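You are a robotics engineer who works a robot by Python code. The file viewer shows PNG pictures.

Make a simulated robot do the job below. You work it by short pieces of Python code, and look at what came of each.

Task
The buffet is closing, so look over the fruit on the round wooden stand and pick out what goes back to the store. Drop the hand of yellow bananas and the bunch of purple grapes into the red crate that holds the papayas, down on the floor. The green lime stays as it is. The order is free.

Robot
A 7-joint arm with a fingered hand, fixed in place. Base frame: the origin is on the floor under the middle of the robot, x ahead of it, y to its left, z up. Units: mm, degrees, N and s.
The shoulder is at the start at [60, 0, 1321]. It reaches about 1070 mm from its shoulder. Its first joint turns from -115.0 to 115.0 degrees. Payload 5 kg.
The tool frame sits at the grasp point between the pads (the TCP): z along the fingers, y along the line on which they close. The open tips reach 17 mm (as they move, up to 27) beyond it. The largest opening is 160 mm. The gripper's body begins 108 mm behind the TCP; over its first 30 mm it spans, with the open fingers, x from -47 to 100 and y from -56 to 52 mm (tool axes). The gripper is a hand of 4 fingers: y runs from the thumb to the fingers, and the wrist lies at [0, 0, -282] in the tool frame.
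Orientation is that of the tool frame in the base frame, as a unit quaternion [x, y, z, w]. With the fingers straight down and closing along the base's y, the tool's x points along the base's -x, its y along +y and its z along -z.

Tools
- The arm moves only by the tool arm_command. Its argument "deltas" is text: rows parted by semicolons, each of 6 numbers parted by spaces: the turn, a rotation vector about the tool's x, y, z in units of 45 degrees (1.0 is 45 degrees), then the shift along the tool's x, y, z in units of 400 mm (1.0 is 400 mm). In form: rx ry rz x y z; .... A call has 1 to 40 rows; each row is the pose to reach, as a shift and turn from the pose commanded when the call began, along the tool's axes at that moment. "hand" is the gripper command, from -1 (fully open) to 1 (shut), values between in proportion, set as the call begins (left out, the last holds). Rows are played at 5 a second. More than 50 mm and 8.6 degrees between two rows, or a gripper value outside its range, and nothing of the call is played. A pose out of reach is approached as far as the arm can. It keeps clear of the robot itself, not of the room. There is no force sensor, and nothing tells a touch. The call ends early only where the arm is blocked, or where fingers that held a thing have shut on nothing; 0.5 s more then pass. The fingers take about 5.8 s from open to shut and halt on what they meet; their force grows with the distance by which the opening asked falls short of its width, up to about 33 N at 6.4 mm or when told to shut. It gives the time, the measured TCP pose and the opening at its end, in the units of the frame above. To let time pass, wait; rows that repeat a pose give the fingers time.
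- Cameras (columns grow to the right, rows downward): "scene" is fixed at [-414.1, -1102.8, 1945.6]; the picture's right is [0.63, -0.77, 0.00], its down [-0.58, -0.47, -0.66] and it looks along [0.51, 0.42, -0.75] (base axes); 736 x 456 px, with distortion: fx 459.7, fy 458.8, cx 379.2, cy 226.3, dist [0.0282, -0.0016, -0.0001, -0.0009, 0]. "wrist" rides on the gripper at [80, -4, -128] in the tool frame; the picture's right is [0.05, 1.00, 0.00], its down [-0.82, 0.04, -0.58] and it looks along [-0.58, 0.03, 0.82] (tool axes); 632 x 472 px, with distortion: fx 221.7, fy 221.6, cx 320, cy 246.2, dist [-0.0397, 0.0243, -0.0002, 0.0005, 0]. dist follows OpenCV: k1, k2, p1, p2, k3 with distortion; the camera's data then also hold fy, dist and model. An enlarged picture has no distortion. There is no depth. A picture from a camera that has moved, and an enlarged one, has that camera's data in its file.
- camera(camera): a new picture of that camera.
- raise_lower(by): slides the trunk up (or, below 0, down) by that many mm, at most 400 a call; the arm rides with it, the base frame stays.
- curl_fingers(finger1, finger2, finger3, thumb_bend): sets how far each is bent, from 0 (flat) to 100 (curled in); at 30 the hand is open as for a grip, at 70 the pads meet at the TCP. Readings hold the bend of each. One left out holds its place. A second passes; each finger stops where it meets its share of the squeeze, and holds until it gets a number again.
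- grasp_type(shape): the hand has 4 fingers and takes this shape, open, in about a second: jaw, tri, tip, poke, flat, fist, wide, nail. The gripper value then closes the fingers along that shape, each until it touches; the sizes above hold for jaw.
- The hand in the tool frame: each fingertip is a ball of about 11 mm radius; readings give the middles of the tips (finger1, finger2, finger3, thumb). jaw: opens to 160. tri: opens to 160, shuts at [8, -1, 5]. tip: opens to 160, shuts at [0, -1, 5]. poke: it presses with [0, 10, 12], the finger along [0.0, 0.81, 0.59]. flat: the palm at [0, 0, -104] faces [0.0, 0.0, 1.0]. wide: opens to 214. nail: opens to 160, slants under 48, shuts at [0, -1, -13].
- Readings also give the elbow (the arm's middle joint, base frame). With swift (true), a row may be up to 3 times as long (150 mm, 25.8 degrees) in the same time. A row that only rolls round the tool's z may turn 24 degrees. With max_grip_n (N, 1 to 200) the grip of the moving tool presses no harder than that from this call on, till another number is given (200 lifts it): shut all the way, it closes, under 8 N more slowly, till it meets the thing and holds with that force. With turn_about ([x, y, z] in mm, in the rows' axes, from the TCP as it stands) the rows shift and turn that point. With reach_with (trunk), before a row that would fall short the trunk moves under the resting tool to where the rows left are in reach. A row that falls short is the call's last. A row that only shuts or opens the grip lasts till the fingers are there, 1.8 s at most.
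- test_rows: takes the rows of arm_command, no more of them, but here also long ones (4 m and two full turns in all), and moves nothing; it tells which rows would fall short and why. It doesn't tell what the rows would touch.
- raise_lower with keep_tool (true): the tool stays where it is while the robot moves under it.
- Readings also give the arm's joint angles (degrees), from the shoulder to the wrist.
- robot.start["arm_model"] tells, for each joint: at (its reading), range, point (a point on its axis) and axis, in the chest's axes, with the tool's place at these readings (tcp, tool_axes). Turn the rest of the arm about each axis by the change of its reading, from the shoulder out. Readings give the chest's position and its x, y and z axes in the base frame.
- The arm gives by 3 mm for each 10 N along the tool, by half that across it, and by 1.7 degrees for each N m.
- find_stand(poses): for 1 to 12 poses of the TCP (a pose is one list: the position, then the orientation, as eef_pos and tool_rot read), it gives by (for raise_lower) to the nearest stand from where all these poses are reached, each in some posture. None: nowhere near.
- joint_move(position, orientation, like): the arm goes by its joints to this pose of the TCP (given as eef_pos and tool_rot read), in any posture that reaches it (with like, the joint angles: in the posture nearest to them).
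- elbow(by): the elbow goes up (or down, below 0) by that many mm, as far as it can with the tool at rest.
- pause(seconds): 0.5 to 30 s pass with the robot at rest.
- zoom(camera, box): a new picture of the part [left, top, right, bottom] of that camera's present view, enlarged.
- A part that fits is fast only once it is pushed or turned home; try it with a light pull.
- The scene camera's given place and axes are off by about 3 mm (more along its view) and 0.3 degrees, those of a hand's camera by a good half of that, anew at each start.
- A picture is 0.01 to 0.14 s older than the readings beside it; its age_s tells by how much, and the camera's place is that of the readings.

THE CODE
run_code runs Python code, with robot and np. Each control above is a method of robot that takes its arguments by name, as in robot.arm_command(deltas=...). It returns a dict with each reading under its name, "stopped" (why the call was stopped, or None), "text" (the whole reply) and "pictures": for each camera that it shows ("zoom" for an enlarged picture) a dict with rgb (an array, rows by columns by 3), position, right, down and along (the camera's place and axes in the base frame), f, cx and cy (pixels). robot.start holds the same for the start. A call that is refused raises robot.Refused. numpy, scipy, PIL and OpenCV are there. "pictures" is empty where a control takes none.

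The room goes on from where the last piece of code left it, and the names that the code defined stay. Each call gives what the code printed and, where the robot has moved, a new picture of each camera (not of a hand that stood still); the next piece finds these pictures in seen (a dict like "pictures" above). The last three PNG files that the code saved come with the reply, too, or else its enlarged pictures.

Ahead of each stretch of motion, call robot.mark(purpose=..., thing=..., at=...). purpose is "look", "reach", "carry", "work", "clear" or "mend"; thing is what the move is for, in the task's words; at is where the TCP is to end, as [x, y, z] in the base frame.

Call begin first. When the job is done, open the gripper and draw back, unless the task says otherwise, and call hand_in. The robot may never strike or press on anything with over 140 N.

Request:
begin()

```text
The code runs in /workdir/runs/start0.
clock: 0.0
eef_pos: [-49.1, -542.1, 1288.2]
tool_rot: [0.0, 1.0, 0.0, 0.0]
finger_gap: 160.0
shape: jaw
bend: [30.0, 30.0, 30.0, 30.0]
fingertips: [[29.8, 90.2, 7.7], [-0.6, 90.3, 6.7], [-30.4, 89.9, 7.1], [-0.5, -92.1, 3.6]]
joint angles: [83.5, 21.6, -23.0, 90.1, -15.1, 83.1, 138.1]
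elbow: [64.6, -178.5, 1666.8]
trunk travel left (down, up): [-930.0, 60.0]
chest position: [0.2, 0.9, 1321.2]
chest axes: [[1.0, -0.0002, 0.0], [0.0002, 1.0, 0.0001], [0.0, -0.0001, 1.0]]
at 0 s; pictures: scene, wrist
```

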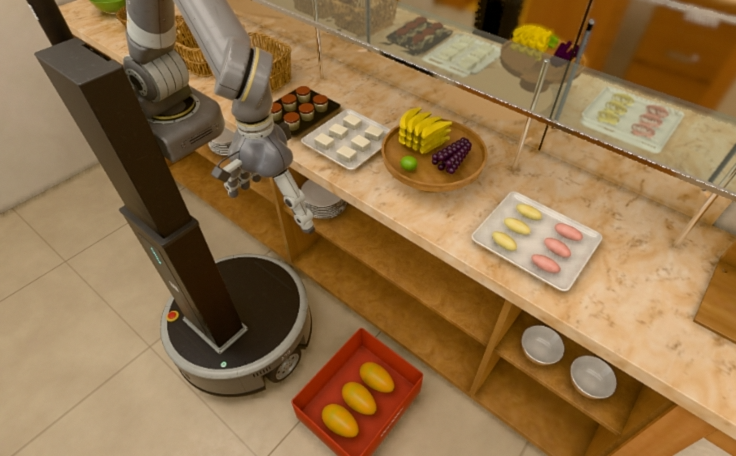

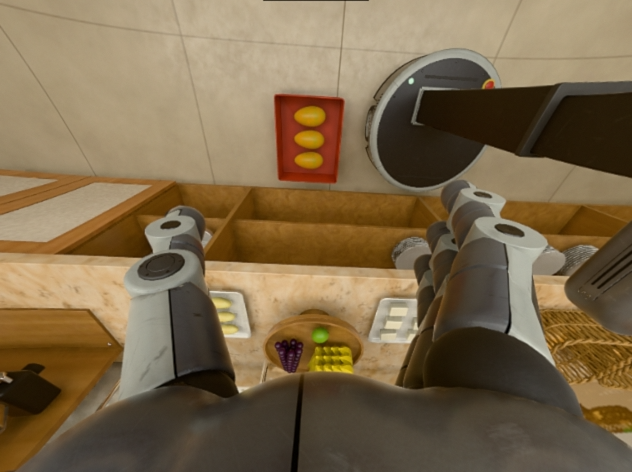

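```python
import json
print(robot.start.keys())
print(robot.start['arm_model'])
for k,v in robot.start['pictures'].items():
    print(k,{a:b for a,b in v.items() if a!='rgb'})
z1=robot.zoom(camera='scene',box=[370,90,500,200])
z2=robot.zoom(camera='wrist',box=[255,295,375,385])
z3=robot.zoom(camera='scene',box=[270,310,450,456])
for z in (z1,z2,z3):
    print({a:b for a,b in z['pictures']['zoom'].items() if a!='rgb'}, z['pictures']['zoom']['rgb'].shape)
```

```text
dict_keys(['stopped', 'text', 'clock', 'eef_pos', 'tool_rot', 'finger_gap', 'shape', 'bend', 'fingertips', 'joint angles', 'elbow', 'trunk travel left (down, up)', 'chest position', 'chest axes', 'pictures', 'arm_model'])
{'at': [83.52, 21.6, -22.97, 90.12, -15.1, 83.06, 138.07], 'range': [[-112.0, 112.0], [-18.0, 155.0], [-147.0, 147.0], [2.0, 147.0], [-164.0, 164.0], [-164.0, 164.0], [-172.0, 172.0]], 'point': [[60.0, 0.1, -99.9], [60.0, 0.1, 0.1], [64.8, -42.3, 108.0], [64.6, -176.7, 346.4], [29.6, -303.7, 340.3], [-48.3, -542.6, 249.2], [-48.3, -542.6, 179.2]], 'axis': [[0.0, -0.0001, -1.0], [0.9936, 0.1129, 0.0], [0.0416, -0.3656, 0.9298], [0.9558, -0.2567, -0.1436], [-0.2913, -0.8939, -0.3406], [0.6441, -0.5788, -0.5001], [0.0, -0.0002, -1.0]], 'slides': [False, False, False, False, False, False, False], 'tcp': [-48.3, -542.7, -32.5], 'tool_axes': [[-1.0, 0.0002, 0.0], [0.0002, 1.0, -0.0002], [0.0, -0.0002, -1.0]]}
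scene {'position': array([ -414.1, -1102.8,  1945.6]), 'right': array([ 0.6324, -0.7746,  0.    ]), 'down': array([-0.5811, -0.4744, -0.6613]), 'along': array([ 0.5123,  0.4182, -0.7501]), 'f': 459.7, 'cx': 379.2, 'cy': 226.3, 'fy': 458.8, 'dist': array([ 0.0282, -0.0016, -0.0001, -0.0009,  0.    ]), 'model': 'radial', 'age_s': 0.103}
wrist {'position': array([-129.3, -545.8, 1416.9]), 'right': array([-0.0505,  0.9987, -0.0011]), 'down': array([0.816 , 0.0418, 0.5765]), 'along': array([ 0.5759,  0.0282, -0.817 ]), 'f': 221.7, 'cx': 320.0, 'cy': 246.2, 'fy': 221.6, 'dist': array([-0.0397,  0.0243, -0.0002,  0.0005,  0.    ]), 'model': 'radial', 'age_s': 0.111}
{'position': array([ -414.1, -1102.8,  1945.6]), 'right': array([ 0.6324, -0.7746,  0.    ]), 'down': array([-0.5811, -0.4744, -0.6613]), 'along': array([ 0.5123,  0.4182, -0.7501]), 'f': 1900.9, 'cx': 137.5, 'cy': 563.0, 'age_s': 0.103} (454, 736, 3)
{'position': array([-129.3, -545.8, 1416.9]), 'right': array([-0.0505,  0.9987, -0.0011]), 'down': array([0.816 , 0.0418, 0.5765]), 'along': array([ 0.5759,  0.0282, -0.817 ]), 'f': 1138.4, 'cx': 342.4, 'cy': -251.2, 'age_s': 0.111} (472, 632, 3)
{'position': array([ -414.1, -1102.8,  1945.6]), 'right': array([ 0.6324, -0.7746,  0.    ]), 'down': array([-0.5811, -0.4744, -0.6613]), 'along': array([ 0.5123,  0.4182, -0.7501]), 'f': 1440.6, 'cx': 427.6, 'cy': -262.0, 'age_s': 0.103} (454, 736, 3)
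at 0 s; pictures: 002_zoom.png, 003_zoom.png, 004_zoom.png
```

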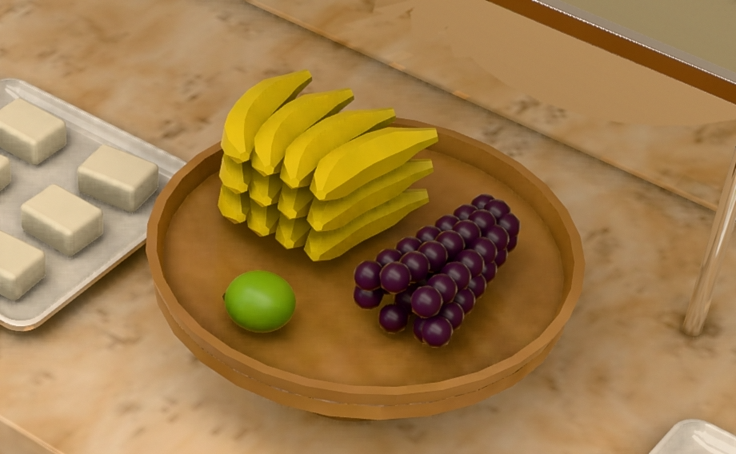

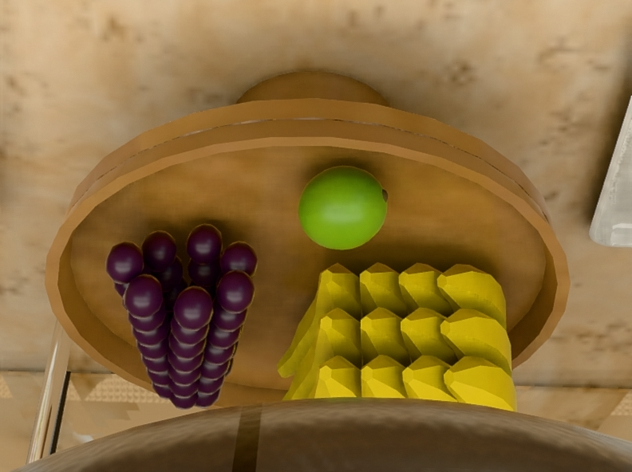

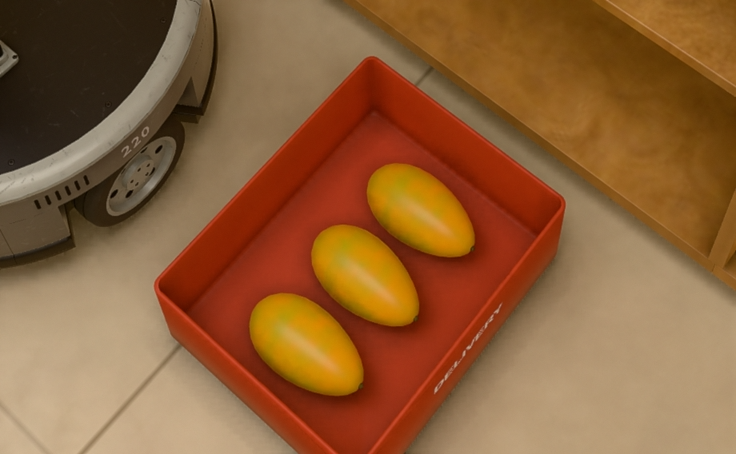

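```python
import cv2
from PIL import Image
from scipy.spatial.transform import Rotation as R
def ray(p,u,v):
    if 'dist' in p:
        K=np.array([[p['f'],0,p['cx']],[0,p['fy'],p['cy']],[0,0,1]])
        x,y=cv2.undistortPoints(np.array([[[u,v]]],float),K,np.array(p['dist'],float))[0,0]
    else:
        x,y=(u-p['cx'])/p['f'],(v-p['cy'])/p['f']
    d=np.array(p['along'])+x*np.array(p['right'])+y*np.array(p['down'])
    return np.array(p['position'],float),d/np.linalg.norm(d)
def tri(*obs):
    A=np.zeros((3,3));b=np.zeros(3);rs=[]
    for p,u,v in obs:
        o,d=ray(p,u,v);M=np.eye(3)-np.outer(d,d);A+=M;b+=M@o;rs.append((o,M))
    X=np.linalg.solve(A,b)
    return X.round(1),[round(float(np.linalg.norm(M@(X-o))),1) for o,M in rs]
def atz(p,u,v,z):
    o,d=ray(p,u,v);return (o+d*(z-o[2])/d[2]).round(1)
def proj(p,X):
    X=np.atleast_2d(np.array(X,float))-p['position']
    c=np.stack([X@p['right'],X@p['down'],X@p['along']],1)
    K=np.array([[p['f'],0,p['cx']],[0,p.get('fy',p['f']),p['cy']],[0,0,1]])
    return cv2.projectPoints(c,np.zeros(3),np.zeros(3),K,np.array(p.get('dist',np.zeros(5)),float))[0][:,0]
S1=z1['pictures']['zoom'];W1=z2['pictures']['zoom'];S3=z3['pictures']['zoom']
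S0=robot.start['pictures']['scene'];W0=robot.start['pictures']['wrist']
print('lime',tri((S1,260,301),(W1,343,207)))
print('lime tip',tri((S1,224,297),(W1,385,196)))
print('grape',tri((S1,427,301),(W1,143,295)))
print('grape',tri((S1,395,277),(W1,193,306)))
print('grape',tri((S1,368,275),(W1,235,290)))
print('grape',tri((S1,436,331),(W1,125,260)))
print('grape',tri((S1,393,318),(W1,204,243)))
z4=robot.zoom(camera='wrist',box=[250,85,370,195]);W4=z4['pictures']['zoom']
z5=robot.zoom(camera='scene',box=[280,0,736,280]);S5=z5['pictures']['zoom']
z6=robot.zoom(camera='wrist',box=[190,240,450,420]);W6=z6['pictures']['zoom']
```

```text
lime (array([ 443.7, -515.7, 1049.2]), [2.9, 2.9])
lime tip (array([ 430.6, -493.4, 1050. ]), [2.6, 2.6])
grape (array([ 488.4, -624.3, 1078.3]), [3.1, 3.1])
grape (array([ 490.3, -596. , 1083. ]), [3.5, 3.5])
grape (array([ 491.4, -573.7, 1072.4]), [3.3, 3.3])
grape (array([ 484.2, -636.8, 1060.6]), [3.2, 3.2])
grape (array([ 497.1, -594.6, 1040.8]), [2.9, 2.9])
at 0 s; pictures: 005_zoom.png, 006_zoom.png, 007_zoom.png
```

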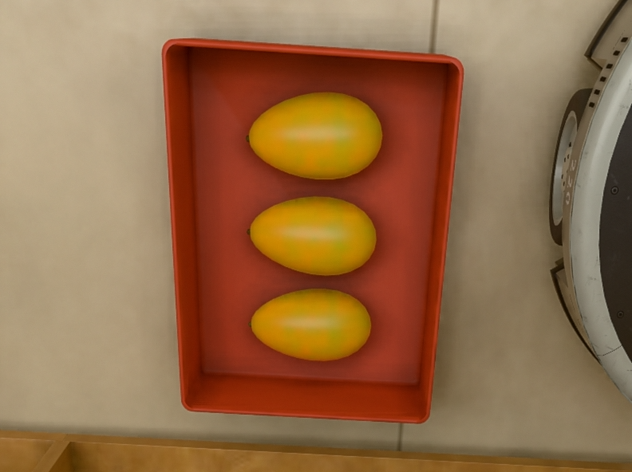

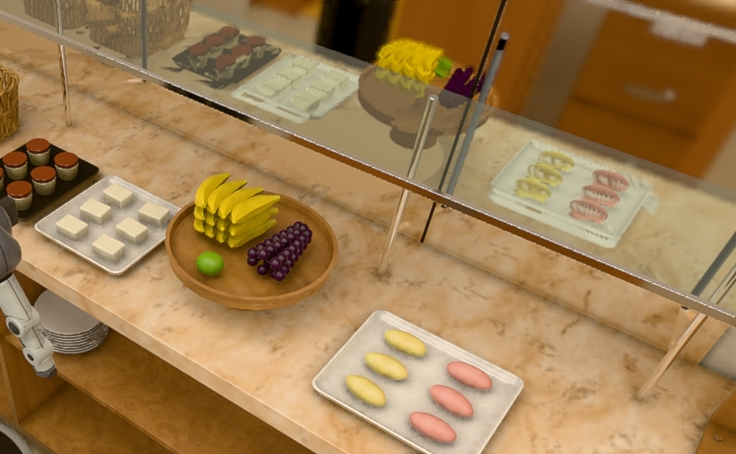

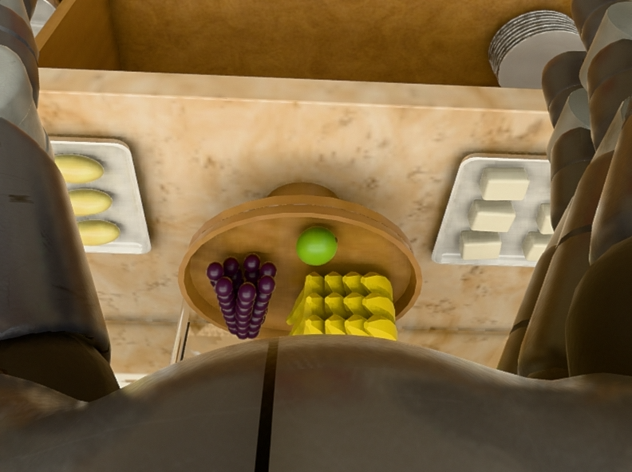

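```python
print('crate rim +x,+y',tri((S3,372,58),(W4,427,419)))
print('crate rim +x,-y',tri((S3,564,203),(W4,184,408)))
print('crate rim -x,+y',tri((S3,156,285),(W4,461,61)))
print('crate floor +x,+y',tri((S3,374,110),(W4,417,383)))
print('crate floor -x,+y',tri((S3,187,313),(W4,447,66)))
print('pap',tri((S3,306,344),(W4,316,136)),tri((S3,365,275),(W4,313,236)),tri((S3,421,210),(W4,311,325)))
print('pap tips',tri((S3,361,386),(W4,248,139)),tri((S3,416,319),(W4,249,232)))
print('pole base',tri((S1,694,328),(W1,63,328)))
print('tray corner',tri((S5,378,312),(W6,149,252)),tri((S5,314,385),(W6,126,141)))
print('tray2 corner',tri((S5,116,274),(W6,465,155)))
print('ban tips', tri((S1,314,259),(W1,337,264)),tri((S1,288,247),(W1,378,264)),tri((S1,260,234),(W1,420,264)),tri((S1,236,221),(W1,462,264)))
print('ban tips top', tri((S1,321,198),(W1,337,357)),tri((S1,293,186),(W1,381,356)),tri((S1,264,174),(W1,425,356)),tri((S1,239,161),(W1,469,358)))
z7=robot.zoom(camera='scene',box=[390,95,460,160]);S7=z7['pictures']['zoom']
z8=robot.zoom(camera='scene',box=[480,20,620,180]);S8=z8['pictures']['zoom']
z9=robot.zoom(camera='scene',box=[260,0,420,100]);S9=z9['pictures']['zoom']
```

```text
crate rim +x,+y (array([ 286.6, -435. ,  197.6]), [1.4, 1.4])
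crate rim +x,-y (array([ 284.8, -756.2,  202.6]), [2.9, 2.9])
crate rim -x,+y (array([-110.6, -433.6,  197.9]), [2.8, 2.8])
crate floor +x,+y (array([ 277.3, -442.6,   71.5]), [2.0, 2.0])
crate floor -x,+y (array([ -96.7, -442.6,   82.4]), [4.2, 4.2])
pap (array([ -24.8, -593. ,   95.5]), [3.6, 3.6]) (array([  86.3, -594.3,   99.6]), [3.6, 3.6]) (array([ 197.3, -595. ,  100.8]), [2.6, 2.6])
pap tips (array([ -17. , -677.1,   86.8]), [3.9, 3.9]) (array([  87.7, -677.9,   88.4]), [3.5, 3.5])
pole base (array([ 745.2, -722.4,  950.4]), [10.5, 10.5])
tray corner (array([ 649.6, -771.8,  933. ]), [0.2, 0.2]) (array([ 414.6, -772.9,  924.7]), [4.9, 4.9])
tray2 corner (array([ 400. , -320.6,  941.2]), [5.2, 5.2])
ban tips (array([ 510.9, -515.5, 1043.9]), [3.5, 3.5]) (array([ 512.2, -491. , 1042. ]), [3.2, 3.2]) (array([ 511.4, -465.9, 1041.8]), [3.3, 3.3]) (array([ 516.4, -439.8, 1037.9]), [3.2, 3.2])
ban tips top (array([ 514.6, -514.8, 1096.6]), [3.7, 3.7]) (array([ 514.8, -490.1, 1095.2]), [3.7, 3.7]) (array([ 512.8, -465.6, 1095.5]), [3.6, 3.6]) (array([ 515.9, -440.6, 1094. ]), [3.2, 3.2])
at 0 s; pictures: 008_zoom.png, 009_zoom.png, 010_zoom.png
```

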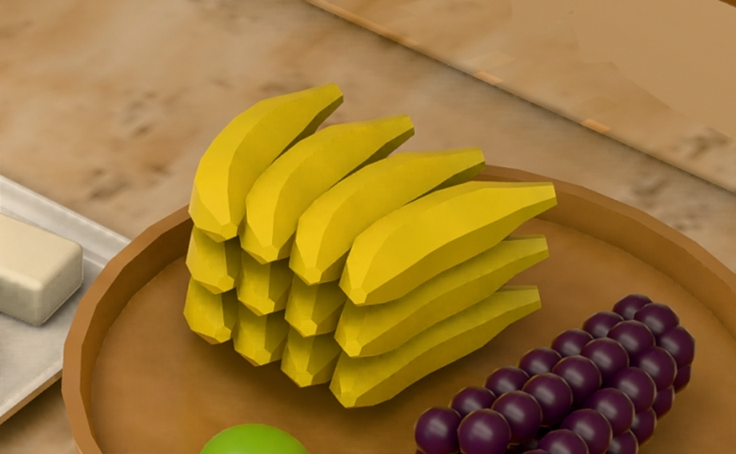

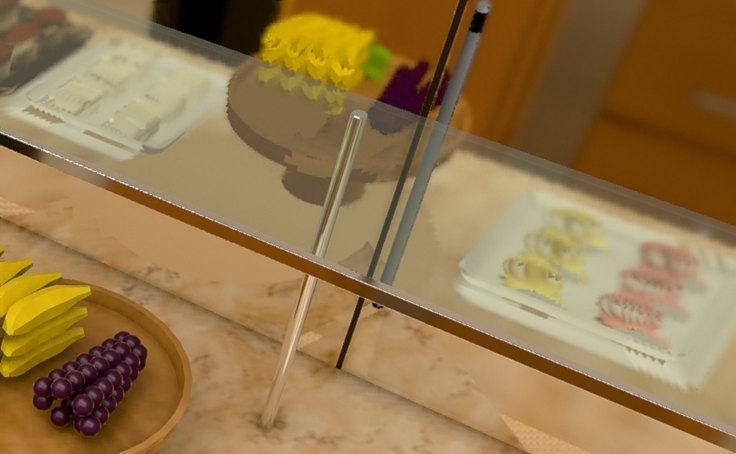

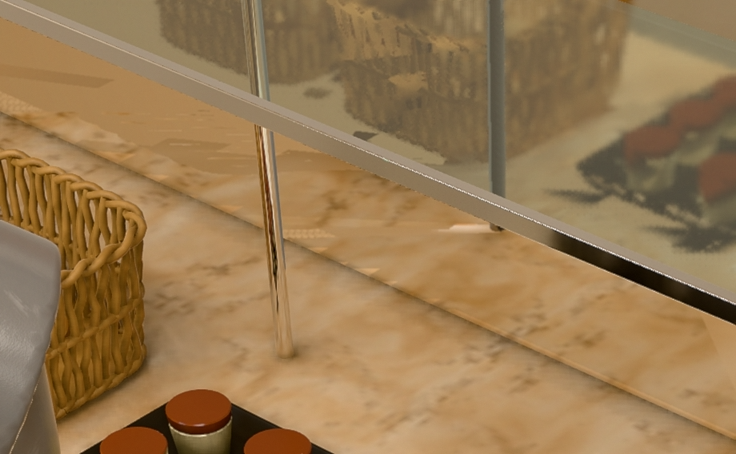

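```python
for zc in (900,915,930):
    pb=atz(S8,268,424,zc);print('pole base',pb, atz(S9,286,355,zc))
    o,d=ray(S8,358,116)
    t=((pb[:2]-o[:2])@d[:2])/(d[:2]@d[:2]);top=o+t*d;print(' top',top)
    zt=top[2]
    print(' front edge',atz(S8,0,132,zt),atz(S8,736,443,zt),atz(S9,736,305,zt),' back',atz(S8,736,215,zt))
    print(' mirror base',atz(S8,338,368,zc),' counter front',atz(S5,300,445,zc),atz(S5,100,316,zc), atz(W6,300,100,zc),atz(W6,100,92,zc),atz(W6,500,109,zc))
# stand rim
from scipy.optimize import least_squares
ptsS=[(147,247),(160,190),(200,152),(470,135),(540,180),(585,262),(560,325),(490,376),(380,395),(260,373),(180,320)]
ptsW=[(46,268),(70,213),(140,168),(230,143),(320,136),(420,152),(500,183),(550,225),(569,278),(545,338),(80,345)]
def res(q):
    r=[]
    for p,pts in((S1,ptsS),(W1,ptsW)):
        for u,v in pts:
            o,d=ray(p,u,v);X=o+d*(q[2]-o[2])/d[2];r.append(np.linalg.norm(X[:2]-q[:2])-q[3])
    return r
s=least_squares(res,[540,-550,1050,160]);print(s.x,np.round(s.fun,1))
for z in (1100,1110,1120):
    print(z,[atz(S7,u,v,z) for u,v in [(338,92),(410,125),(481,157),(552,194)]])
print([atz(S7,545,247,z) for z in (1075,1085)],[atz(S7,538,297,z) for z in (1045,1055)])
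print('grape far',tri((S1,497,210),(W1,183,397)),atz(S1,497,210,1065),atz(S1,509,224,1060),atz(S1,483,204,1060))
```

```text
pole base [ 789.  -712.4  900. ] [793.3 192.9 900. ]
 top [ 789.04952161 -712.55267728 1295.09899106]
 front edge [ 546.1 -461.9 1295.1] [  532.3 -1135.2  1295.1] [ 545.3 -464.7 1295.1]  back [  842.3 -1046.5  1295.1]
 mirror base [ 937.8 -729.7  900. ]  counter front [ 311.2 -814.6  900. ] [ 326.4 -340.9  900. ] [ 345.  -543.9  900. ] [ 344.4 -803.5  900. ] [ 347.4 -278.1  900. ]
pole base [ 771.8 -718.   915. ] [776.  174.3 915. ]
 top [ 771.84332995 -718.13358814 1304.40177914]
 front edge [ 532.3 -471.  1304.4] [  518.8 -1134.7  1304.4] [ 531.6 -473.8 1304.4]  back [  824.3 -1047.3  1304.4]
 mirror base [ 918.4 -735.   915. ]  counter front [ 300.8 -818.7  915. ] [ 315.8 -351.8  915. ] [ 331.3 -544.   915. ] [ 330.7 -796.   915. ] [ 333.6 -285.9  915. ]
pole base [ 754.5 -723.6  930. ] [758.6 155.7 930. ]
 top [ 754.54665743 -723.7438469  1313.75348707]
 front edge [ 518.5 -480.2 1313.8] [  505.1 -1134.3  1313.8] [ 517.8 -483.  1313.8]  back [  806.3 -1048.1  1313.8]
 mirror base [ 899.  -740.4  930. ]  counter front [ 290.4 -822.9  930. ] [ 305.1 -362.7  930. ] [ 317.5 -544.1  930. ] [ 316.9 -788.5  930. ] [ 319.8 -293.6  930. ]
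[ 554.04858827 -530.47203587 1040.21856501  162.07689979] [-0.3  4.1  4.8  5.5  1.1  0.2 -3.3 -2.4 -2.6 -1.3 -1.2  0.7  3.5  2.5
  2.   2.9  0.7  0.4 -1.2 -4.4 -8.2 -3.5]
1100 [array([ 633.3, -417.6, 1100. ]), array([ 633. , -457.5, 1100. ]), array([ 633. , -495.7, 1100. ]), array([ 630. , -535.1, 1100. ])]
1110 [array([ 620.9, -425.7, 1110. ]), array([ 620.6, -465.1, 1110. ]), array([ 620.6, -502.9, 1110. ]), array([ 617.6, -541.8, 1110. ])]
1120 [array([ 608.5, -433.8, 1120. ]), array([ 608.2, -472.7, 1120. ]), array([ 608.2, -510. , 1120. ]), array([ 605.3, -548.5, 1120. ])]
[array([ 626.2, -537.4, 1075. ]), array([ 614.2, -543.9, 1085. ])] [array([ 629.2, -535.8, 1045. ]), array([ 617.6, -542.1, 1055. ])]
grape far (array([ 608.8, -606.2, 1075.3]), [2.7, 2.7]) [ 624.4 -597.7 1065. ] [ 621.9 -610.5 1060. ] [ 629.8 -582.9 1060. ]
at 0 s; pictures: none, as the robot has not moved
```

```python
S10=robot.zoom(camera='scene',box=[150,20,380,250])['pictures']['zoom']
S11=robot.zoom(camera='scene',box=[0,220,380,456])['pictures']['zoom']
W12=robot.zoom(camera='wrist',box=[150,0,420,200])['pictures']['zoom']
```

```text
at 0 s; pictures: 011_zoom.png, 012_zoom.png, 013_zoom.png
```

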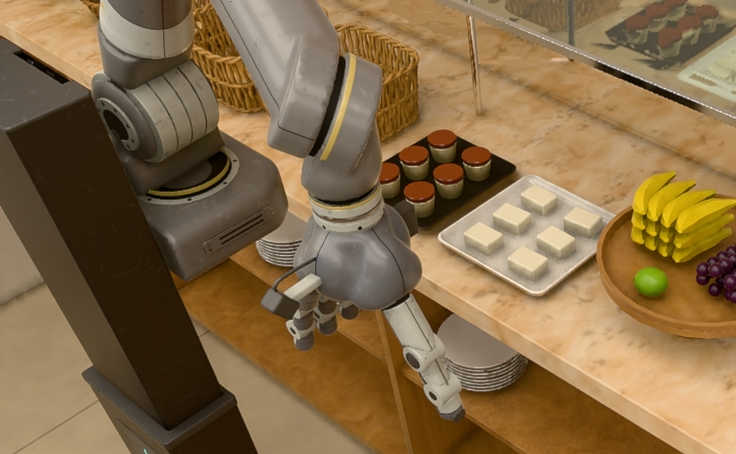

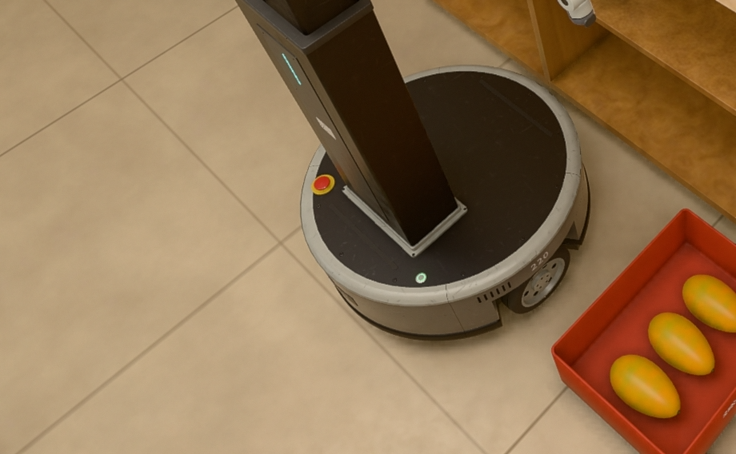

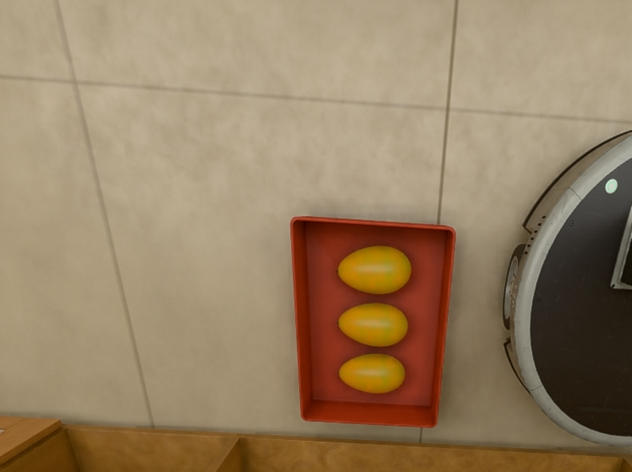

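```python
print(tri((S11,495,462.3),(W12,448,108)), atz(S11,495,462.3,0),atz(W12,448,108,0))
print(tri((S3,432,67),(W4,400,451)),atz(S3,432,67,0),atz(W4,400,451,0))
print(atz(S11,280,243,0),atz(S11,122,79,0),atz(W12,76,82,0))
for z in (150,165,180):
    print(z,[atz(W4,u,v,z) for u,v in [(164,40),(463,58),(430,423),(181,411)]],[atz(S3,u,v,z) for u,v in [(153,285),(372,55),(567,203)]])
for z in (10,30):
    print(z,[atz(W4,u,v,z) for u,v in [(189,50),(447,66),(417,383),(203,374)]],[atz(S3,u,v,z) for u,v in [(187,313),(374,110)]])
for z in (55,70):
    print(z,[atz(W4,u,v,z) for u,v in [(249,138),(382,135),(328,92),(328,180),(250,232),(376,238),(326,196),(326,276),(251,325),(371,326),(322,289),(322,361)]])
```

```text
(array([-308.2, -454.1,   54. ]), [5.5, 5.5]) [-309.8 -432.2    0. ] [-310.4 -453.6    0. ]
(array([ 386. , -458.8,   58.1]), [0.9, 0.9]) [ 409.6 -438.9    0. ] [ 409.  -455.1    0. ]
[-311.6  328.6    0. ] [-308.6 1094.6   -0. ] [ -311.6 -1209.8     0. ]
150 [array([-109.9, -764.2,  150. ]), array([-110.2, -428.7,  150. ]), array([ 309.7, -426.2,  150. ]), array([ 310.3, -770.3,  150. ])] [array([-107.2, -411. ,  150. ]), array([ 307.7, -413.7,  150. ]), array([ 305.1, -748.5,  150. ])]
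165 [array([-110.2, -761.6,  165. ]), array([-110.4, -430.1,  165. ]), array([ 304.5, -427.7,  165. ]), array([ 305.1, -767.6,  165. ])] [array([-109.8, -416.8,  165. ]), array([ 301.7, -419.5,  165. ]), array([ 299.1, -751.5,  165. ])]
180 [array([-110.4, -759.1,  180. ]), array([-110.7, -431.4,  180. ]), array([ 299.3, -429.1,  180. ]), array([ 299.9, -764.9,  180. ])] [array([-112.4, -422.6,  180. ]), array([ 295.6, -425.2,  180. ]), array([ 293.1, -754.4,  180. ])]
10 [array([ -99.1, -757.9,   10. ]), array([ -98.8, -434.9,   10. ]), array([ 298.1, -438.3,   10. ]), array([ 301. , -758.9,   10. ])] [array([ -80.6, -419. ,   10. ]), array([ 297.9, -420.7,   10. ])]
30 [array([ -99.5, -754.9,   30. ]), array([ -99.2, -436.4,   30. ]), array([ 292. , -439.8,   30. ]), array([ 294.9, -755.9,   30. ])] [array([ -84. , -426.1,   30. ]), array([ 290.5, -427.7,   30. ])]
55 [array([ -11.7, -680.4,   55. ]), array([ -23.5, -512.7,   55. ]), array([ -65.8, -582.2,   55. ]), array([  30.1, -579.2,   55. ]), array([  96.5, -681. ,   55. ]), array([  95.3, -513. ,   55. ]), array([  48.7, -581.2,   55. ]), array([ 146. , -578.3,   55. ]), array([ 215.5, -681.6,   55. ]), array([ 208.3, -513.2,   55. ]), array([ 163. , -583.3,   55. ]), array([ 260.1, -580.6,   55. ])]
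70 [array([ -13. , -678.9,   70. ]), array([ -24.7, -513.1,   70. ]), array([ -66.5, -581.8,   70. ]), array([  28.4, -578.8,   70. ]), array([  94.1, -679.5,   70. ]), array([  92.8, -513.4,   70. ]), array([  46.7, -580.8,   70. ]), array([ 143. , -577.9,   70. ]), array([ 211.8, -680.1,   70. ]), array([ 204.6, -513.5,   70. ]), array([ 159.8, -582.9,   70. ]), array([ 255.8, -580.2,   70. ])]
at 0 s; pictures: none, as the robot has not moved
```

```python
def adj(p,q):
    r=R.from_rotvec(np.radians(q[:3]));o=dict(p)
    for k in('right','down','along'):o[k]=r.apply(p[k])
    o['position']=p['position']+q[3:6];return o
pairs=[((S1,260,301),(W1,343,207)),((S1,224,297),(W1,385,196)),((S1,427,301),(W1,143,295)),((S1,395,277),(W1,193,306)),((S1,368,275),(W1,235,290)),((S1,436,331),(W1,125,260)),((S1,393,318),(W1,204,243)),
((S3,372,58),(W4,427,419)),((S3,564,203),(W4,184,408)),((S3,156,285),(W4,461,61)),((S3,306,344),(W4,316,136)),((S3,365,275),(W4,313,236)),((S3,421,210),(W4,311,325)),
((S1,314,259),(W1,337,264)),((S1,236,221),(W1,462,264)),((S1,321,198),(W1,337,357)),((S1,239,161),(W1,469,358)),((S11,421,278),(W12,611,186)),((S1,497,210),(W1,183,397))]
floor=[((S11,495,462.3),(W12,448,108)),((S3,432,67),(W4,400,451))]
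tcp0=np.array(robot.start['eef_pos']);R0=R.from_quat(robot.start['tool_rot'])
tips=[tcp0+R0.apply(t) for t in robot.start['fingertips']]
print(proj(S10,tips))
S13=robot.zoom(camera='scene',box=[205,155,325,240])['pictures']['zoom']
print(proj(S13,tips))
```

```text
[[309.89352947 345.69673278]
 [332.49524219 329.17067651]
 [354.54383817 314.61700277]
 [455.63988245 409.81209915]]
[[214.49846643 215.00656596]
 [275.36335084 170.50301364]
 [334.73872926 131.31095413]
 [606.98354208 387.66491318]]
at 0 s; pictures: 014_zoom.png
```

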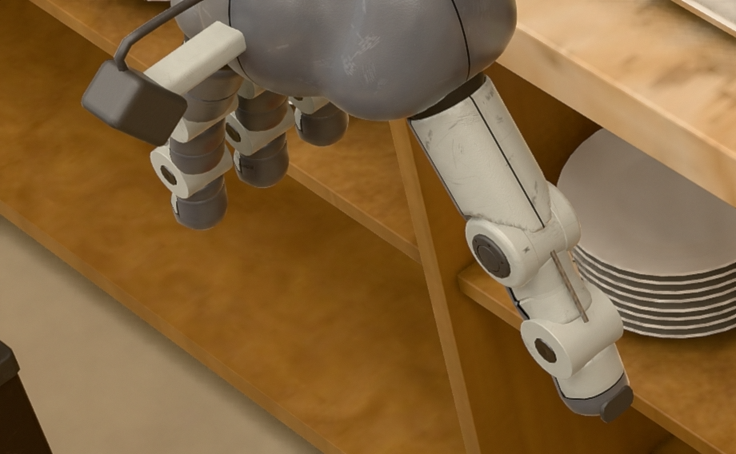

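```python
tipobs=[(200,203),(262,161),(321,120),(594,383)]
def tri_(obs):
    A=np.zeros((3,3));b=np.zeros(3);rs=[]
    for p,u,v in obs:
        o,d=ray(p,u,v);M=np.eye(3)-np.outer(d,d);A+=M;b+=M@o;rs.append((o,d))
    X=np.linalg.solve(A,b);n=np.cross(rs[0][1],rs[1][1]);n/=np.linalg.norm(n)
    return X,(rs[0][0]-rs[1][0])@n
def resb(q):
    r=list(q[:3]/0.3)+list(q[3:6]/3)+list(q[6:9]/0.2)+list(q[9:12]/2)
    for a,b in pairs:
        X,e=tri_([(adj(a[0],q[:6]),)+a[1:],(adj(b[0],q[6:]),)+b[1:]]);r.append(e/2)
    for a,b in floor:
        X,e=tri_([(adj(a[0],q[:6]),)+a[1:],(adj(b[0],q[6:]),)+b[1:]]);r+= [e/3,X[2]/6]
    for t,(u,v) in zip(tips,tipobs):
        o,d=ray(adj(S13,q[:6]),u,v);r+=list(np.cross(t-o,d)/2)
    return r
s=least_squares(resb,np.zeros(12),diff_step=None,x_scale=1.0);qc=s.x;print(qc.round(2),np.round(s.fun,1))
aS=lambda p:adj(p,qc[:6]);aW=lambda p:adj(p,qc[6:])
def T(a,b):return tri((aS(a[0]),)+a[1:],(aW(b[0]),)+b[1:])
for a,b in pairs+floor:print(a[1:],T(a,b))
print('crate floor',T((S3,374,110),(W4,417,383)),T((S3,187,313),(W4,447,66)))
print('tray',T((S5,378,312),(W6,149,252)),T((S5,314,385),(W6,126,141)))
def res(q):
    r=[]
    for p,pts in((aS(S1),ptsS),(aW(W1),ptsW)):
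        for u,v in pts:
            o,d=ray(p,u,v);X=o+d*(q[2]-o[2])/d[2];r.append(np.linalg.norm(X[:2]-q[:2])-q[3])
    return r
s=least_squares(res,[540,-550,1050,160]);print(s.x,np.round(s.fun,1))
for zc in (890,900,910):
    pb=atz(aS(S8),268,424,zc);o,d=ray(aS(S8),358,116)
    t=((pb[:2]-o[:2])@d[:2])/(d[:2]@d[:2]);top=o+t*d;zt=top[2]
    print(pb,top,atz(aS(S8),0,132,zt),atz(aS(S8),736,443,zt),'counter',atz(aS(S5),300,445,zc),atz(aS(S5),100,316,zc), atz(aW(W6),300,100,zc))
```

```text
[-0.37 -0.12  0.08  0.73 -1.5  -0.18  0.1  -0.08 -0.09  0.7   1.59  0.91] [-1.2 -0.4  0.3  0.2 -0.5 -0.1  0.5 -0.4 -0.4  0.3  0.8  0.5  0.3  0.7
 -0.6 -0.7 -0.5 -0.7 -0.2  0.2  1.4 -1.5 -0.1  0.6  0.3 -0.3  0.4 -0.5
  0.5  0.4  0.  -0.2  1.1 -0.  -0.6  0.1 -0.   0.1 -0.2  0.2  0.   0.1
 -0.   0.1 -0.7  0.5 -0.1]
(260, 301) (array([ 454.5, -515.2, 1041.5]), [0.3, 0.3])
(224, 297) (array([ 441.4, -492.5, 1042. ]), [0.7, 0.7])
(427, 301) (array([ 498.1, -625.5, 1072.5]), [0.6, 0.6])
(395, 277) (array([ 499.9, -596.9, 1077.2]), [0.7, 0.7])
(368, 275) (array([ 501.3, -574.3, 1066.3]), [0.5, 0.5])
(436, 331) (array([ 494.3, -638.2, 1054.3]), [0.7, 0.7])
(393, 318) (array([ 507.8, -595.4, 1033.9]), [0.2, 0.2])
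(372, 58) (array([ 310.2, -426.9,  141.2]), [0.2, 0.2])
(564, 203) (array([ 302.5, -760.5,  162.9]), [1.4, 1.4])
(156, 285) (array([-103.4, -427.6,  150.2]), [1.5, 1.5])
(306, 344) (array([ -14.9, -592.5,   47.4]), [0.1, 0.1])
(365, 275) (array([ 100. , -593.6,   49.7]), [0.6, 0.6])
(421, 210) (array([ 215. , -594.2,   49.7]), [0.3, 0.3])
(314, 259) (array([ 521.5, -515.3, 1037. ]), [0.3, 0.3])
(236, 221) (array([ 526.8, -438.8, 1031. ]), [0.4, 0.4])
(321, 198) (array([ 523.6, -514.9, 1091.4]), [0.5, 0.5])
(239, 161) (array([ 524.3, -440.2, 1088.9]), [0.5, 0.5])
(421, 278) (array([-185.8, -156.2,  245.7]), [0.4, 0.4])
(497, 210) (array([ 618.3, -607.3, 1070.5]), [0.0, 0.0])
(495, 462.3) (array([-306.8, -449.9,    6.7]), [0.2, 0.2])
(432, 67) (array([ 413.8, -451.6,   -3.7]), [0.1, 0.1])
crate floor (array([ 301.1, -434.8,    9.4]), [0.4, 0.4]) (array([ -88.8, -437. ,   31.2]), [8.9, 8.9])
tray (array([ 662.1, -774.9,  925.5]), [2.0, 2.0]) (array([ 426.1, -776.4,  914.8]), [3.7, 3.7])
[ 562.58410957 -531.53954566 1035.00776603  162.89705969] [-0.6  1.4  0.6  2.2 -0.3  1.  -1.3  0.6  1.   2.2  1.  -0.6  0.9 -0.8
 -1.4 -0.  -1.3 -0.1  0.1 -0.9 -2.  -1.7]
[ 802.7 -715.5  890. ] [ 801.88609441 -712.97247745 1288.78726209] [ 553.1 -462.4 1288.8] [  546.6 -1140.1  1288.8] counter [ 320.3 -819.4  890. ] [ 332.8 -343.5  890. ] [ 357.  -542.2  890. ]
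[ 791.2 -719.1  900. ] [ 790.4162035  -716.66597897 1294.98476358] [ 544.  -468.5 1295. ] [  537.5 -1139.7  1295. ] counter [ 313.4 -822.1  900. ] [ 325.7 -350.8  900. ] [ 347.8 -542.2  900. ]
[ 779.6 -722.8  910. ] [ 778.82653157 -720.39805203 1301.24698609] [ 534.8 -474.6 1301.2] [  528.4 -1139.4  1301.2] counter [ 306.4 -824.8  910. ] [ 318.6 -358.   910. ] [ 338.6 -542.2  910. ]
at 0 s; pictures: none, as the robot has not moved
```

```python
from scipy.spatial.transform import Slerp, RotationSpline
from scipy.interpolate import CubicSpline, PchipInterpolator
Rdown=R.from_quat([0,1,0,0])
def ori(tilt,az=0,roll=0):
    # fingers lean by tilt toward azimuth az; roll = lean about that horizontal heading
    return R.from_euler('z',az,degrees=True)*R.from_euler('x',roll,degrees=True)*R.from_euler('y',-tilt,degrees=True)*Rdown
print(ori(38).as_matrix().round(2))
cur=[tcp0.copy(),R0]
def path(wps,step=40,astep=6.5,start=None,ease=True,nmin=2):
    st=start or cur
    P=np.array([st[0]]+[w[0] for w in wps],float);Q=R.concatenate([st[1]]+[w[1] for w in wps])
    seg=[max(np.linalg.norm(P[i+1]-P[i])/step,np.degrees((Q[i].inv()*Q[i+1]).magnitude())/astep,1e-3) for i in range(len(P)-1)]
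    t=np.r_[0,np.cumsum(seg)]
    f=PchipInterpolator(t,P);g=Slerp(t,Q)
    n=max(nmin,int(np.ceil(t[-1]))+(2 if ease else 0))
    w=np.ones(n)
    if ease and n>=5: w[0]=w[-1]=0.35;w[1]=w[-2]=0.75
    s=np.clip(np.cumsum(w)/w.sum()*t[-1],0,t[-1])
    return [(f(x),g(x)) for x in s]
def rows(ps,start=None):
    st=start or cur;out=[]
    for p,q in ps:
        rv=np.degrees((st[1].inv()*q).as_rotvec())/45;d=st[1].inv().apply(p-st[0])/400
        out.append(' '.join('%.5f'%x for x in np.r_[rv,d]))
    return '; '.join(out)
def show(r):
    for k in ('stopped','clock','eef_pos','tool_rot','finger_gap','bend','fingertips','joint angles','elbow','trunk travel left (down, up)'):print(k,r.get(k))
def go(ps,**kw):
    r=robot.arm_command(deltas=rows(ps),**kw)
    if r['stopped'] is None and np.linalg.norm(np.array(r['eef_pos'])-ps[-1][0])<6: cur[0],cur[1]=np.array(ps[-1][0]),ps[-1][1]
    else: cur[0],cur[1]=np.array(r['eef_pos']),R.from_quat(r['tool_rot']);print(r['text'])
    show(r);return r
Qb=ori(38);zb=Qb.apply([0,0,1])
Gb=np.array([574,-476,1082.]);Pb=Gb-130*zb;print(Pb)
ps=path([(Pb,Qb)]);print(len(ps))
print(robot.test_rows(deltas=rows(ps+[(Gb,Qb)]))['text'])
for t in (0,15,38):
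    print(t,robot.find_stand(poses=[[100,-690,125]+list(ori(t,-90).as_quat())])['text'])
print(robot.find_stand(poses=[[0,-700,80]+list(ori(30,0).as_quat())])['text'])
print(robot.find_stand(poses=[[100,-490,80]+list(ori(30,0).as_quat())])['text'])
```

```text
[[-0.79  0.    0.62]
 [ 0.    1.    0.  ]
 [-0.62  0.   -0.79]]
[ 493.96400821 -476.         1184.44139797]
16
every row is in reach
fingertips at the last pose, as now bent (base frame): [[556.0, -387.0, 1058.0], [579.0, -387.0, 1076.0], [603.0, -387.0, 1095.0], [577.0, -569.0, 1079.0]]
0 by: -800.0
15 by: -800.0
38 by: -700.0
by: None
by: -700.0
at 0 s; pictures: scene, wrist
```

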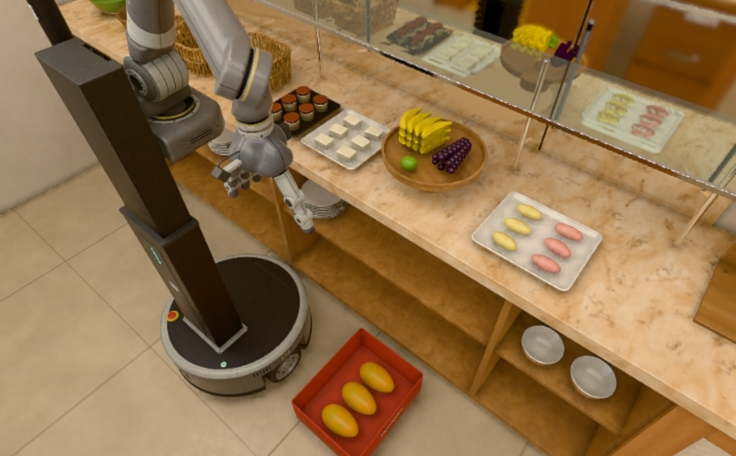

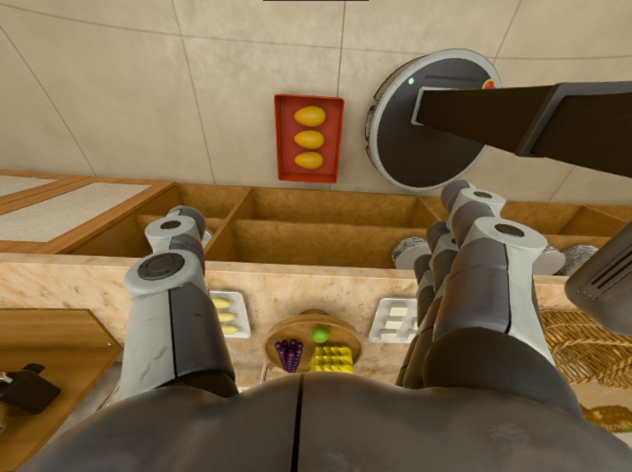

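```python
Pb=Gb-140*zb
robot.mark(purpose='reach',thing='hand of yellow bananas',at=Gb.tolist())
r=go(path([(Pb,Qb)]),hand=-0.83)
```

```text
stopped None
clock 3.7
eef_pos [488.7, -476.7, 1192.5]
tool_rot [-0.001, 0.946, 0.0, 0.325]
finger_gap 145.1
bend [33.0, 33.0, 33.0, 34.0]
fingertips [[30.5, 84.2, 5.9], [-0.3, 83.8, 6.4], [-29.8, 84.2, 6.2], [-0.8, -85.9, 4.2]]
joint angles [62.0, 28.4, 0.4, 102.6, 40.0, 49.5, 156.7]
elbow [164.2, -191.4, 1644.5]
trunk travel left (down, up) [-930.0, 60.0]
at 4 s; pictures: scene, wrist
```

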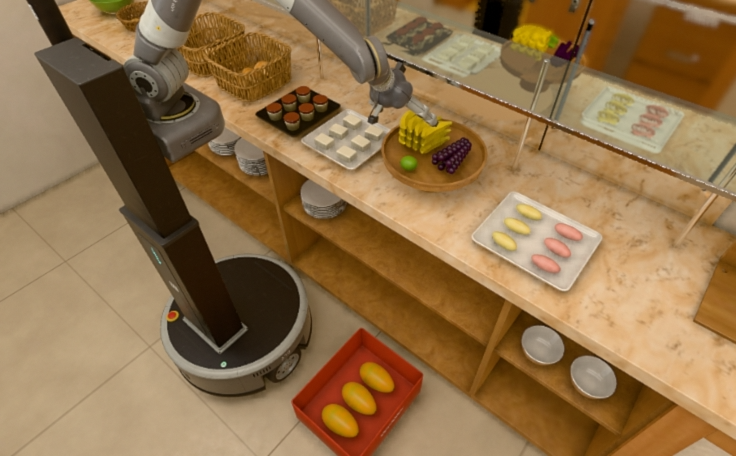

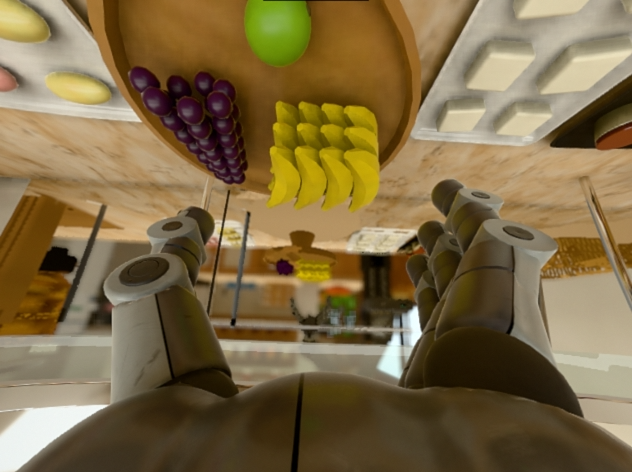

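```python
WA=seen['wrist']
WB=robot.zoom(camera='wrist',box=[200,70,400,220])['pictures']['zoom']
WC=robot.zoom(camera='wrist',box=[100,50,290,195])['pictures']['zoom']
SB=robot.zoom(camera='scene',box=[340,30,500,190])['pictures']['zoom']
for p in (WA,WB,WC):print({a:b for a,b in p.items() if a!='rgb'})
```

```text
{'position': array([ 346.8, -480.8, 1244.2]), 'right': array([-0.0435,  0.9986, -0.0316]), 'down': array([0.2865, 0.0427, 0.9572]), 'along': array([ 0.9571,  0.0326, -0.2879]), 'f': 221.7, 'cx': 320.0, 'cy': 246.2, 'fy': 221.6, 'dist': array([-0.0397,  0.0243, -0.0002,  0.0005,  0.    ]), 'model': 'radial', 'age_s': 0.103}
{'position': array([ 346.8, -480.8, 1244.2]), 'right': array([-0.0435,  0.9986, -0.0316]), 'down': array([0.2865, 0.0427, 0.9572]), 'along': array([ 0.9571,  0.0326, -0.2879]), 'f': 684.9, 'cx': 379.1, 'cy': 553.3, 'age_s': 0.103}
{'position': array([ 346.8, -480.8, 1244.2]), 'right': array([-0.0435,  0.9986, -0.0316]), 'down': array([0.2865, 0.0427, 0.9572]), 'along': array([ 0.9571,  0.0326, -0.2879]), 'f': 707.0, 'cx': 720.5, 'cy': 636.0, 'age_s': 0.103}
at 4 s; pictures: 024_zoom.png, 025_zoom.png, 026_zoom.png
```

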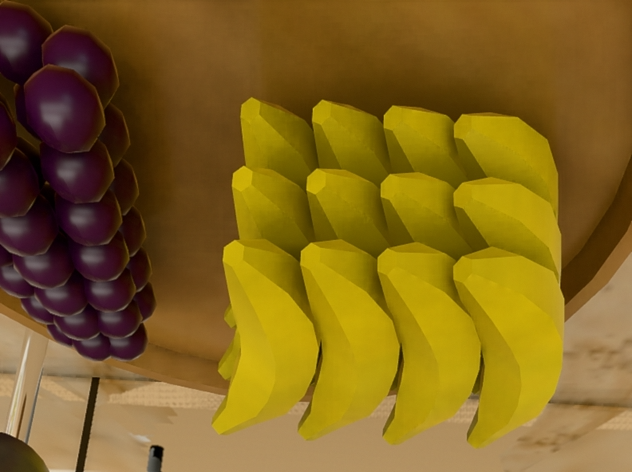

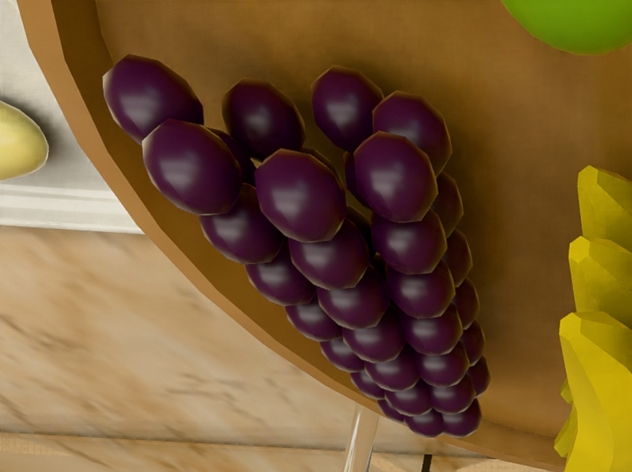

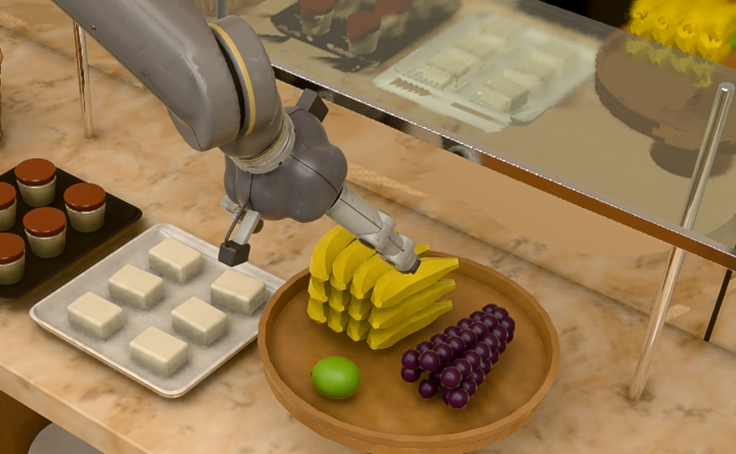

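```python
def aWt(p,Q):
    r=Q*R0.inv();return adj(p,np.r_[r.apply(qc[6:9]),r.apply(qc[9:12])])
tcp1=np.array(r['eef_pos']);R1=R.from_quat(r['tool_rot'])
def intool(p,t,Q):
    o=dict(p)
    for k in('right','down','along'):o[k]=Q.inv().apply(p[k])
    o['position']=Q.inv().apply(p['position']-t);return o
wa,wb,wc=[aWt(p,R1) for p in (WA,WB,WC)]
print('stems',[tri((aS(S7),)+a,(wb,)+b) for a,b in [((338,92),(476,440)),((410,125),(392,438)),((481,157),(306,434)),((552,194),(219,428))]])
print('near',[tri((aS(S1),)+a,(wb,)+b) for a,b in [((321,198),(233,252)),((239,161),(463,270)),((314,259),(250,107)),((236,221),(463,126))]])
print('grapes',[tri((aS(S1),)+a,(wc,)+b) for a,b in [((427,301),(192,167)),((395,277),(301,195)),((368,275),(394,176)),((436,331),(152,98)),((393,318),(347,108)),((368,294),(412,133)),((497,210),(426,420))]])
for z in (1085,1095,1105):print(z,[atz(wb,u,v,z) for u,v in [(562,290),(565,340),(556,390),(225,280),(241,345),(228,395)]])
print('grape +y edge',[atz(wb,u,v,1050) for u,v in [(119,85),(130,140),(139,188),(146,232),(151,268),(156,302)]])
# rail
o,d1=ray(aS(S8),0,132);_,d2=ray(aS(S8),736,443);n=np.cross(d1,d2)
for u,v in [(20,387),(90,381),(20,411),(90,404),(600,398),(620,402),(610,419),(60,347),(590,355)]:
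    o2,d=ray(wa,u,v);print((u,v),(o2+d*((o-o2)@n)/(d@n)).round())
WD=robot.zoom(camera='wrist',box=[0,290,200,450])['pictures']['zoom']
SC=robot.zoom(camera='scene',box=[360,45,440,125])['pictures']['zoom']
im=Image.fromarray(S10['rgb']).crop((250,140,480,340)).resize((920,800),Image.LANCZOS);im.save('h0.png')
Image.fromarray(SC['rgb']).save('h1.png');Image.fromarray(WD['rgb']).save('rail.png')
```

```text
stems [(array([ 627. , -427.8, 1105. ]), [1.2, 1.2]), (array([ 629. , -466. , 1104.3]), [1.8, 1.8]), (array([ 628.3, -504.7, 1104.9]), [1.5, 1.5]), (array([ 626.3, -543.4, 1104.7]), [1.7, 1.7])]
near [(array([ 516.9, -519.7, 1100.8]), [2.0, 2.0]), (array([ 508.9, -452.4, 1107.4]), [3.6, 3.6]), (array([ 517.5, -519. , 1044.1]), [2.1, 2.1]), (array([ 515.4, -449.7, 1046.6]), [3.6, 3.6])]
grapes [(array([ 502.4, -623.4, 1069.7]), [0.5, 0.5]), (array([ 504.9, -594.3, 1074.3]), [0.7, 0.7]), (array([ 506.9, -571.4, 1062.7]), [0.9, 0.9]), (array([ 498.5, -635.9, 1051.2]), [0.1, 0.1]), (array([ 512.9, -593.1, 1030.3]), [1.0, 1.0]), (array([ 510.9, -570.9, 1041.7]), [0.6, 0.6]), (array([ 625.8, -603.9, 1065.8]), [1.3, 1.3])]
1085 [array([ 549.2, -410.4, 1085. ]), array([ 578.6, -400.4, 1085. ]), array([ 616.3, -392.9, 1085. ]), array([ 553.5, -529.5, 1085. ]), array([ 593.4, -529.8, 1085. ]), array([ 635. , -542.1, 1085. ])]
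1095 [array([ 536.5, -414.7, 1095. ]), array([ 564.1, -405.3, 1095. ]), array([ 599.5, -398.2, 1095. ]), array([ 540.6, -526.4, 1095. ]), array([ 578. , -526.7, 1095. ]), array([ 617. , -538.2, 1095. ])]
1105 [array([ 523.9, -419. , 1105. ]), array([ 549.7, -410.2, 1105. ]), array([ 582.7, -403.6, 1105. ]), array([ 527.7, -523.3, 1105. ]), array([ 562.6, -523.5, 1105. ]), array([ 599. , -534.2, 1105. ])]
grape +y edge [array([ 510.4, -557.7, 1050. ]), array([ 530.1, -560.3, 1050. ]), array([ 550.4, -563.3, 1050. ]), array([ 572.4, -566.9, 1050. ]), array([ 593.4, -570.7, 1050. ]), array([ 616.3, -574.7, 1050. ])]
(20, 387) [ 535. -678. 1300.]
(90, 381) [ 537. -638. 1299.]
(20, 411) [ 522. -658. 1309.]
(90, 404) [ 523. -622. 1308.]
(600, 398) [ 537. -254. 1301.]
(620, 402) [ 536. -243. 1302.]
(610, 419) [ 525. -267. 1309.]
(60, 347) [ 563. -693. 1281.]
(590, 355) [ 573. -206. 1277.]
at 4 s; pictures: h0.png, h1.png, rail.png
```

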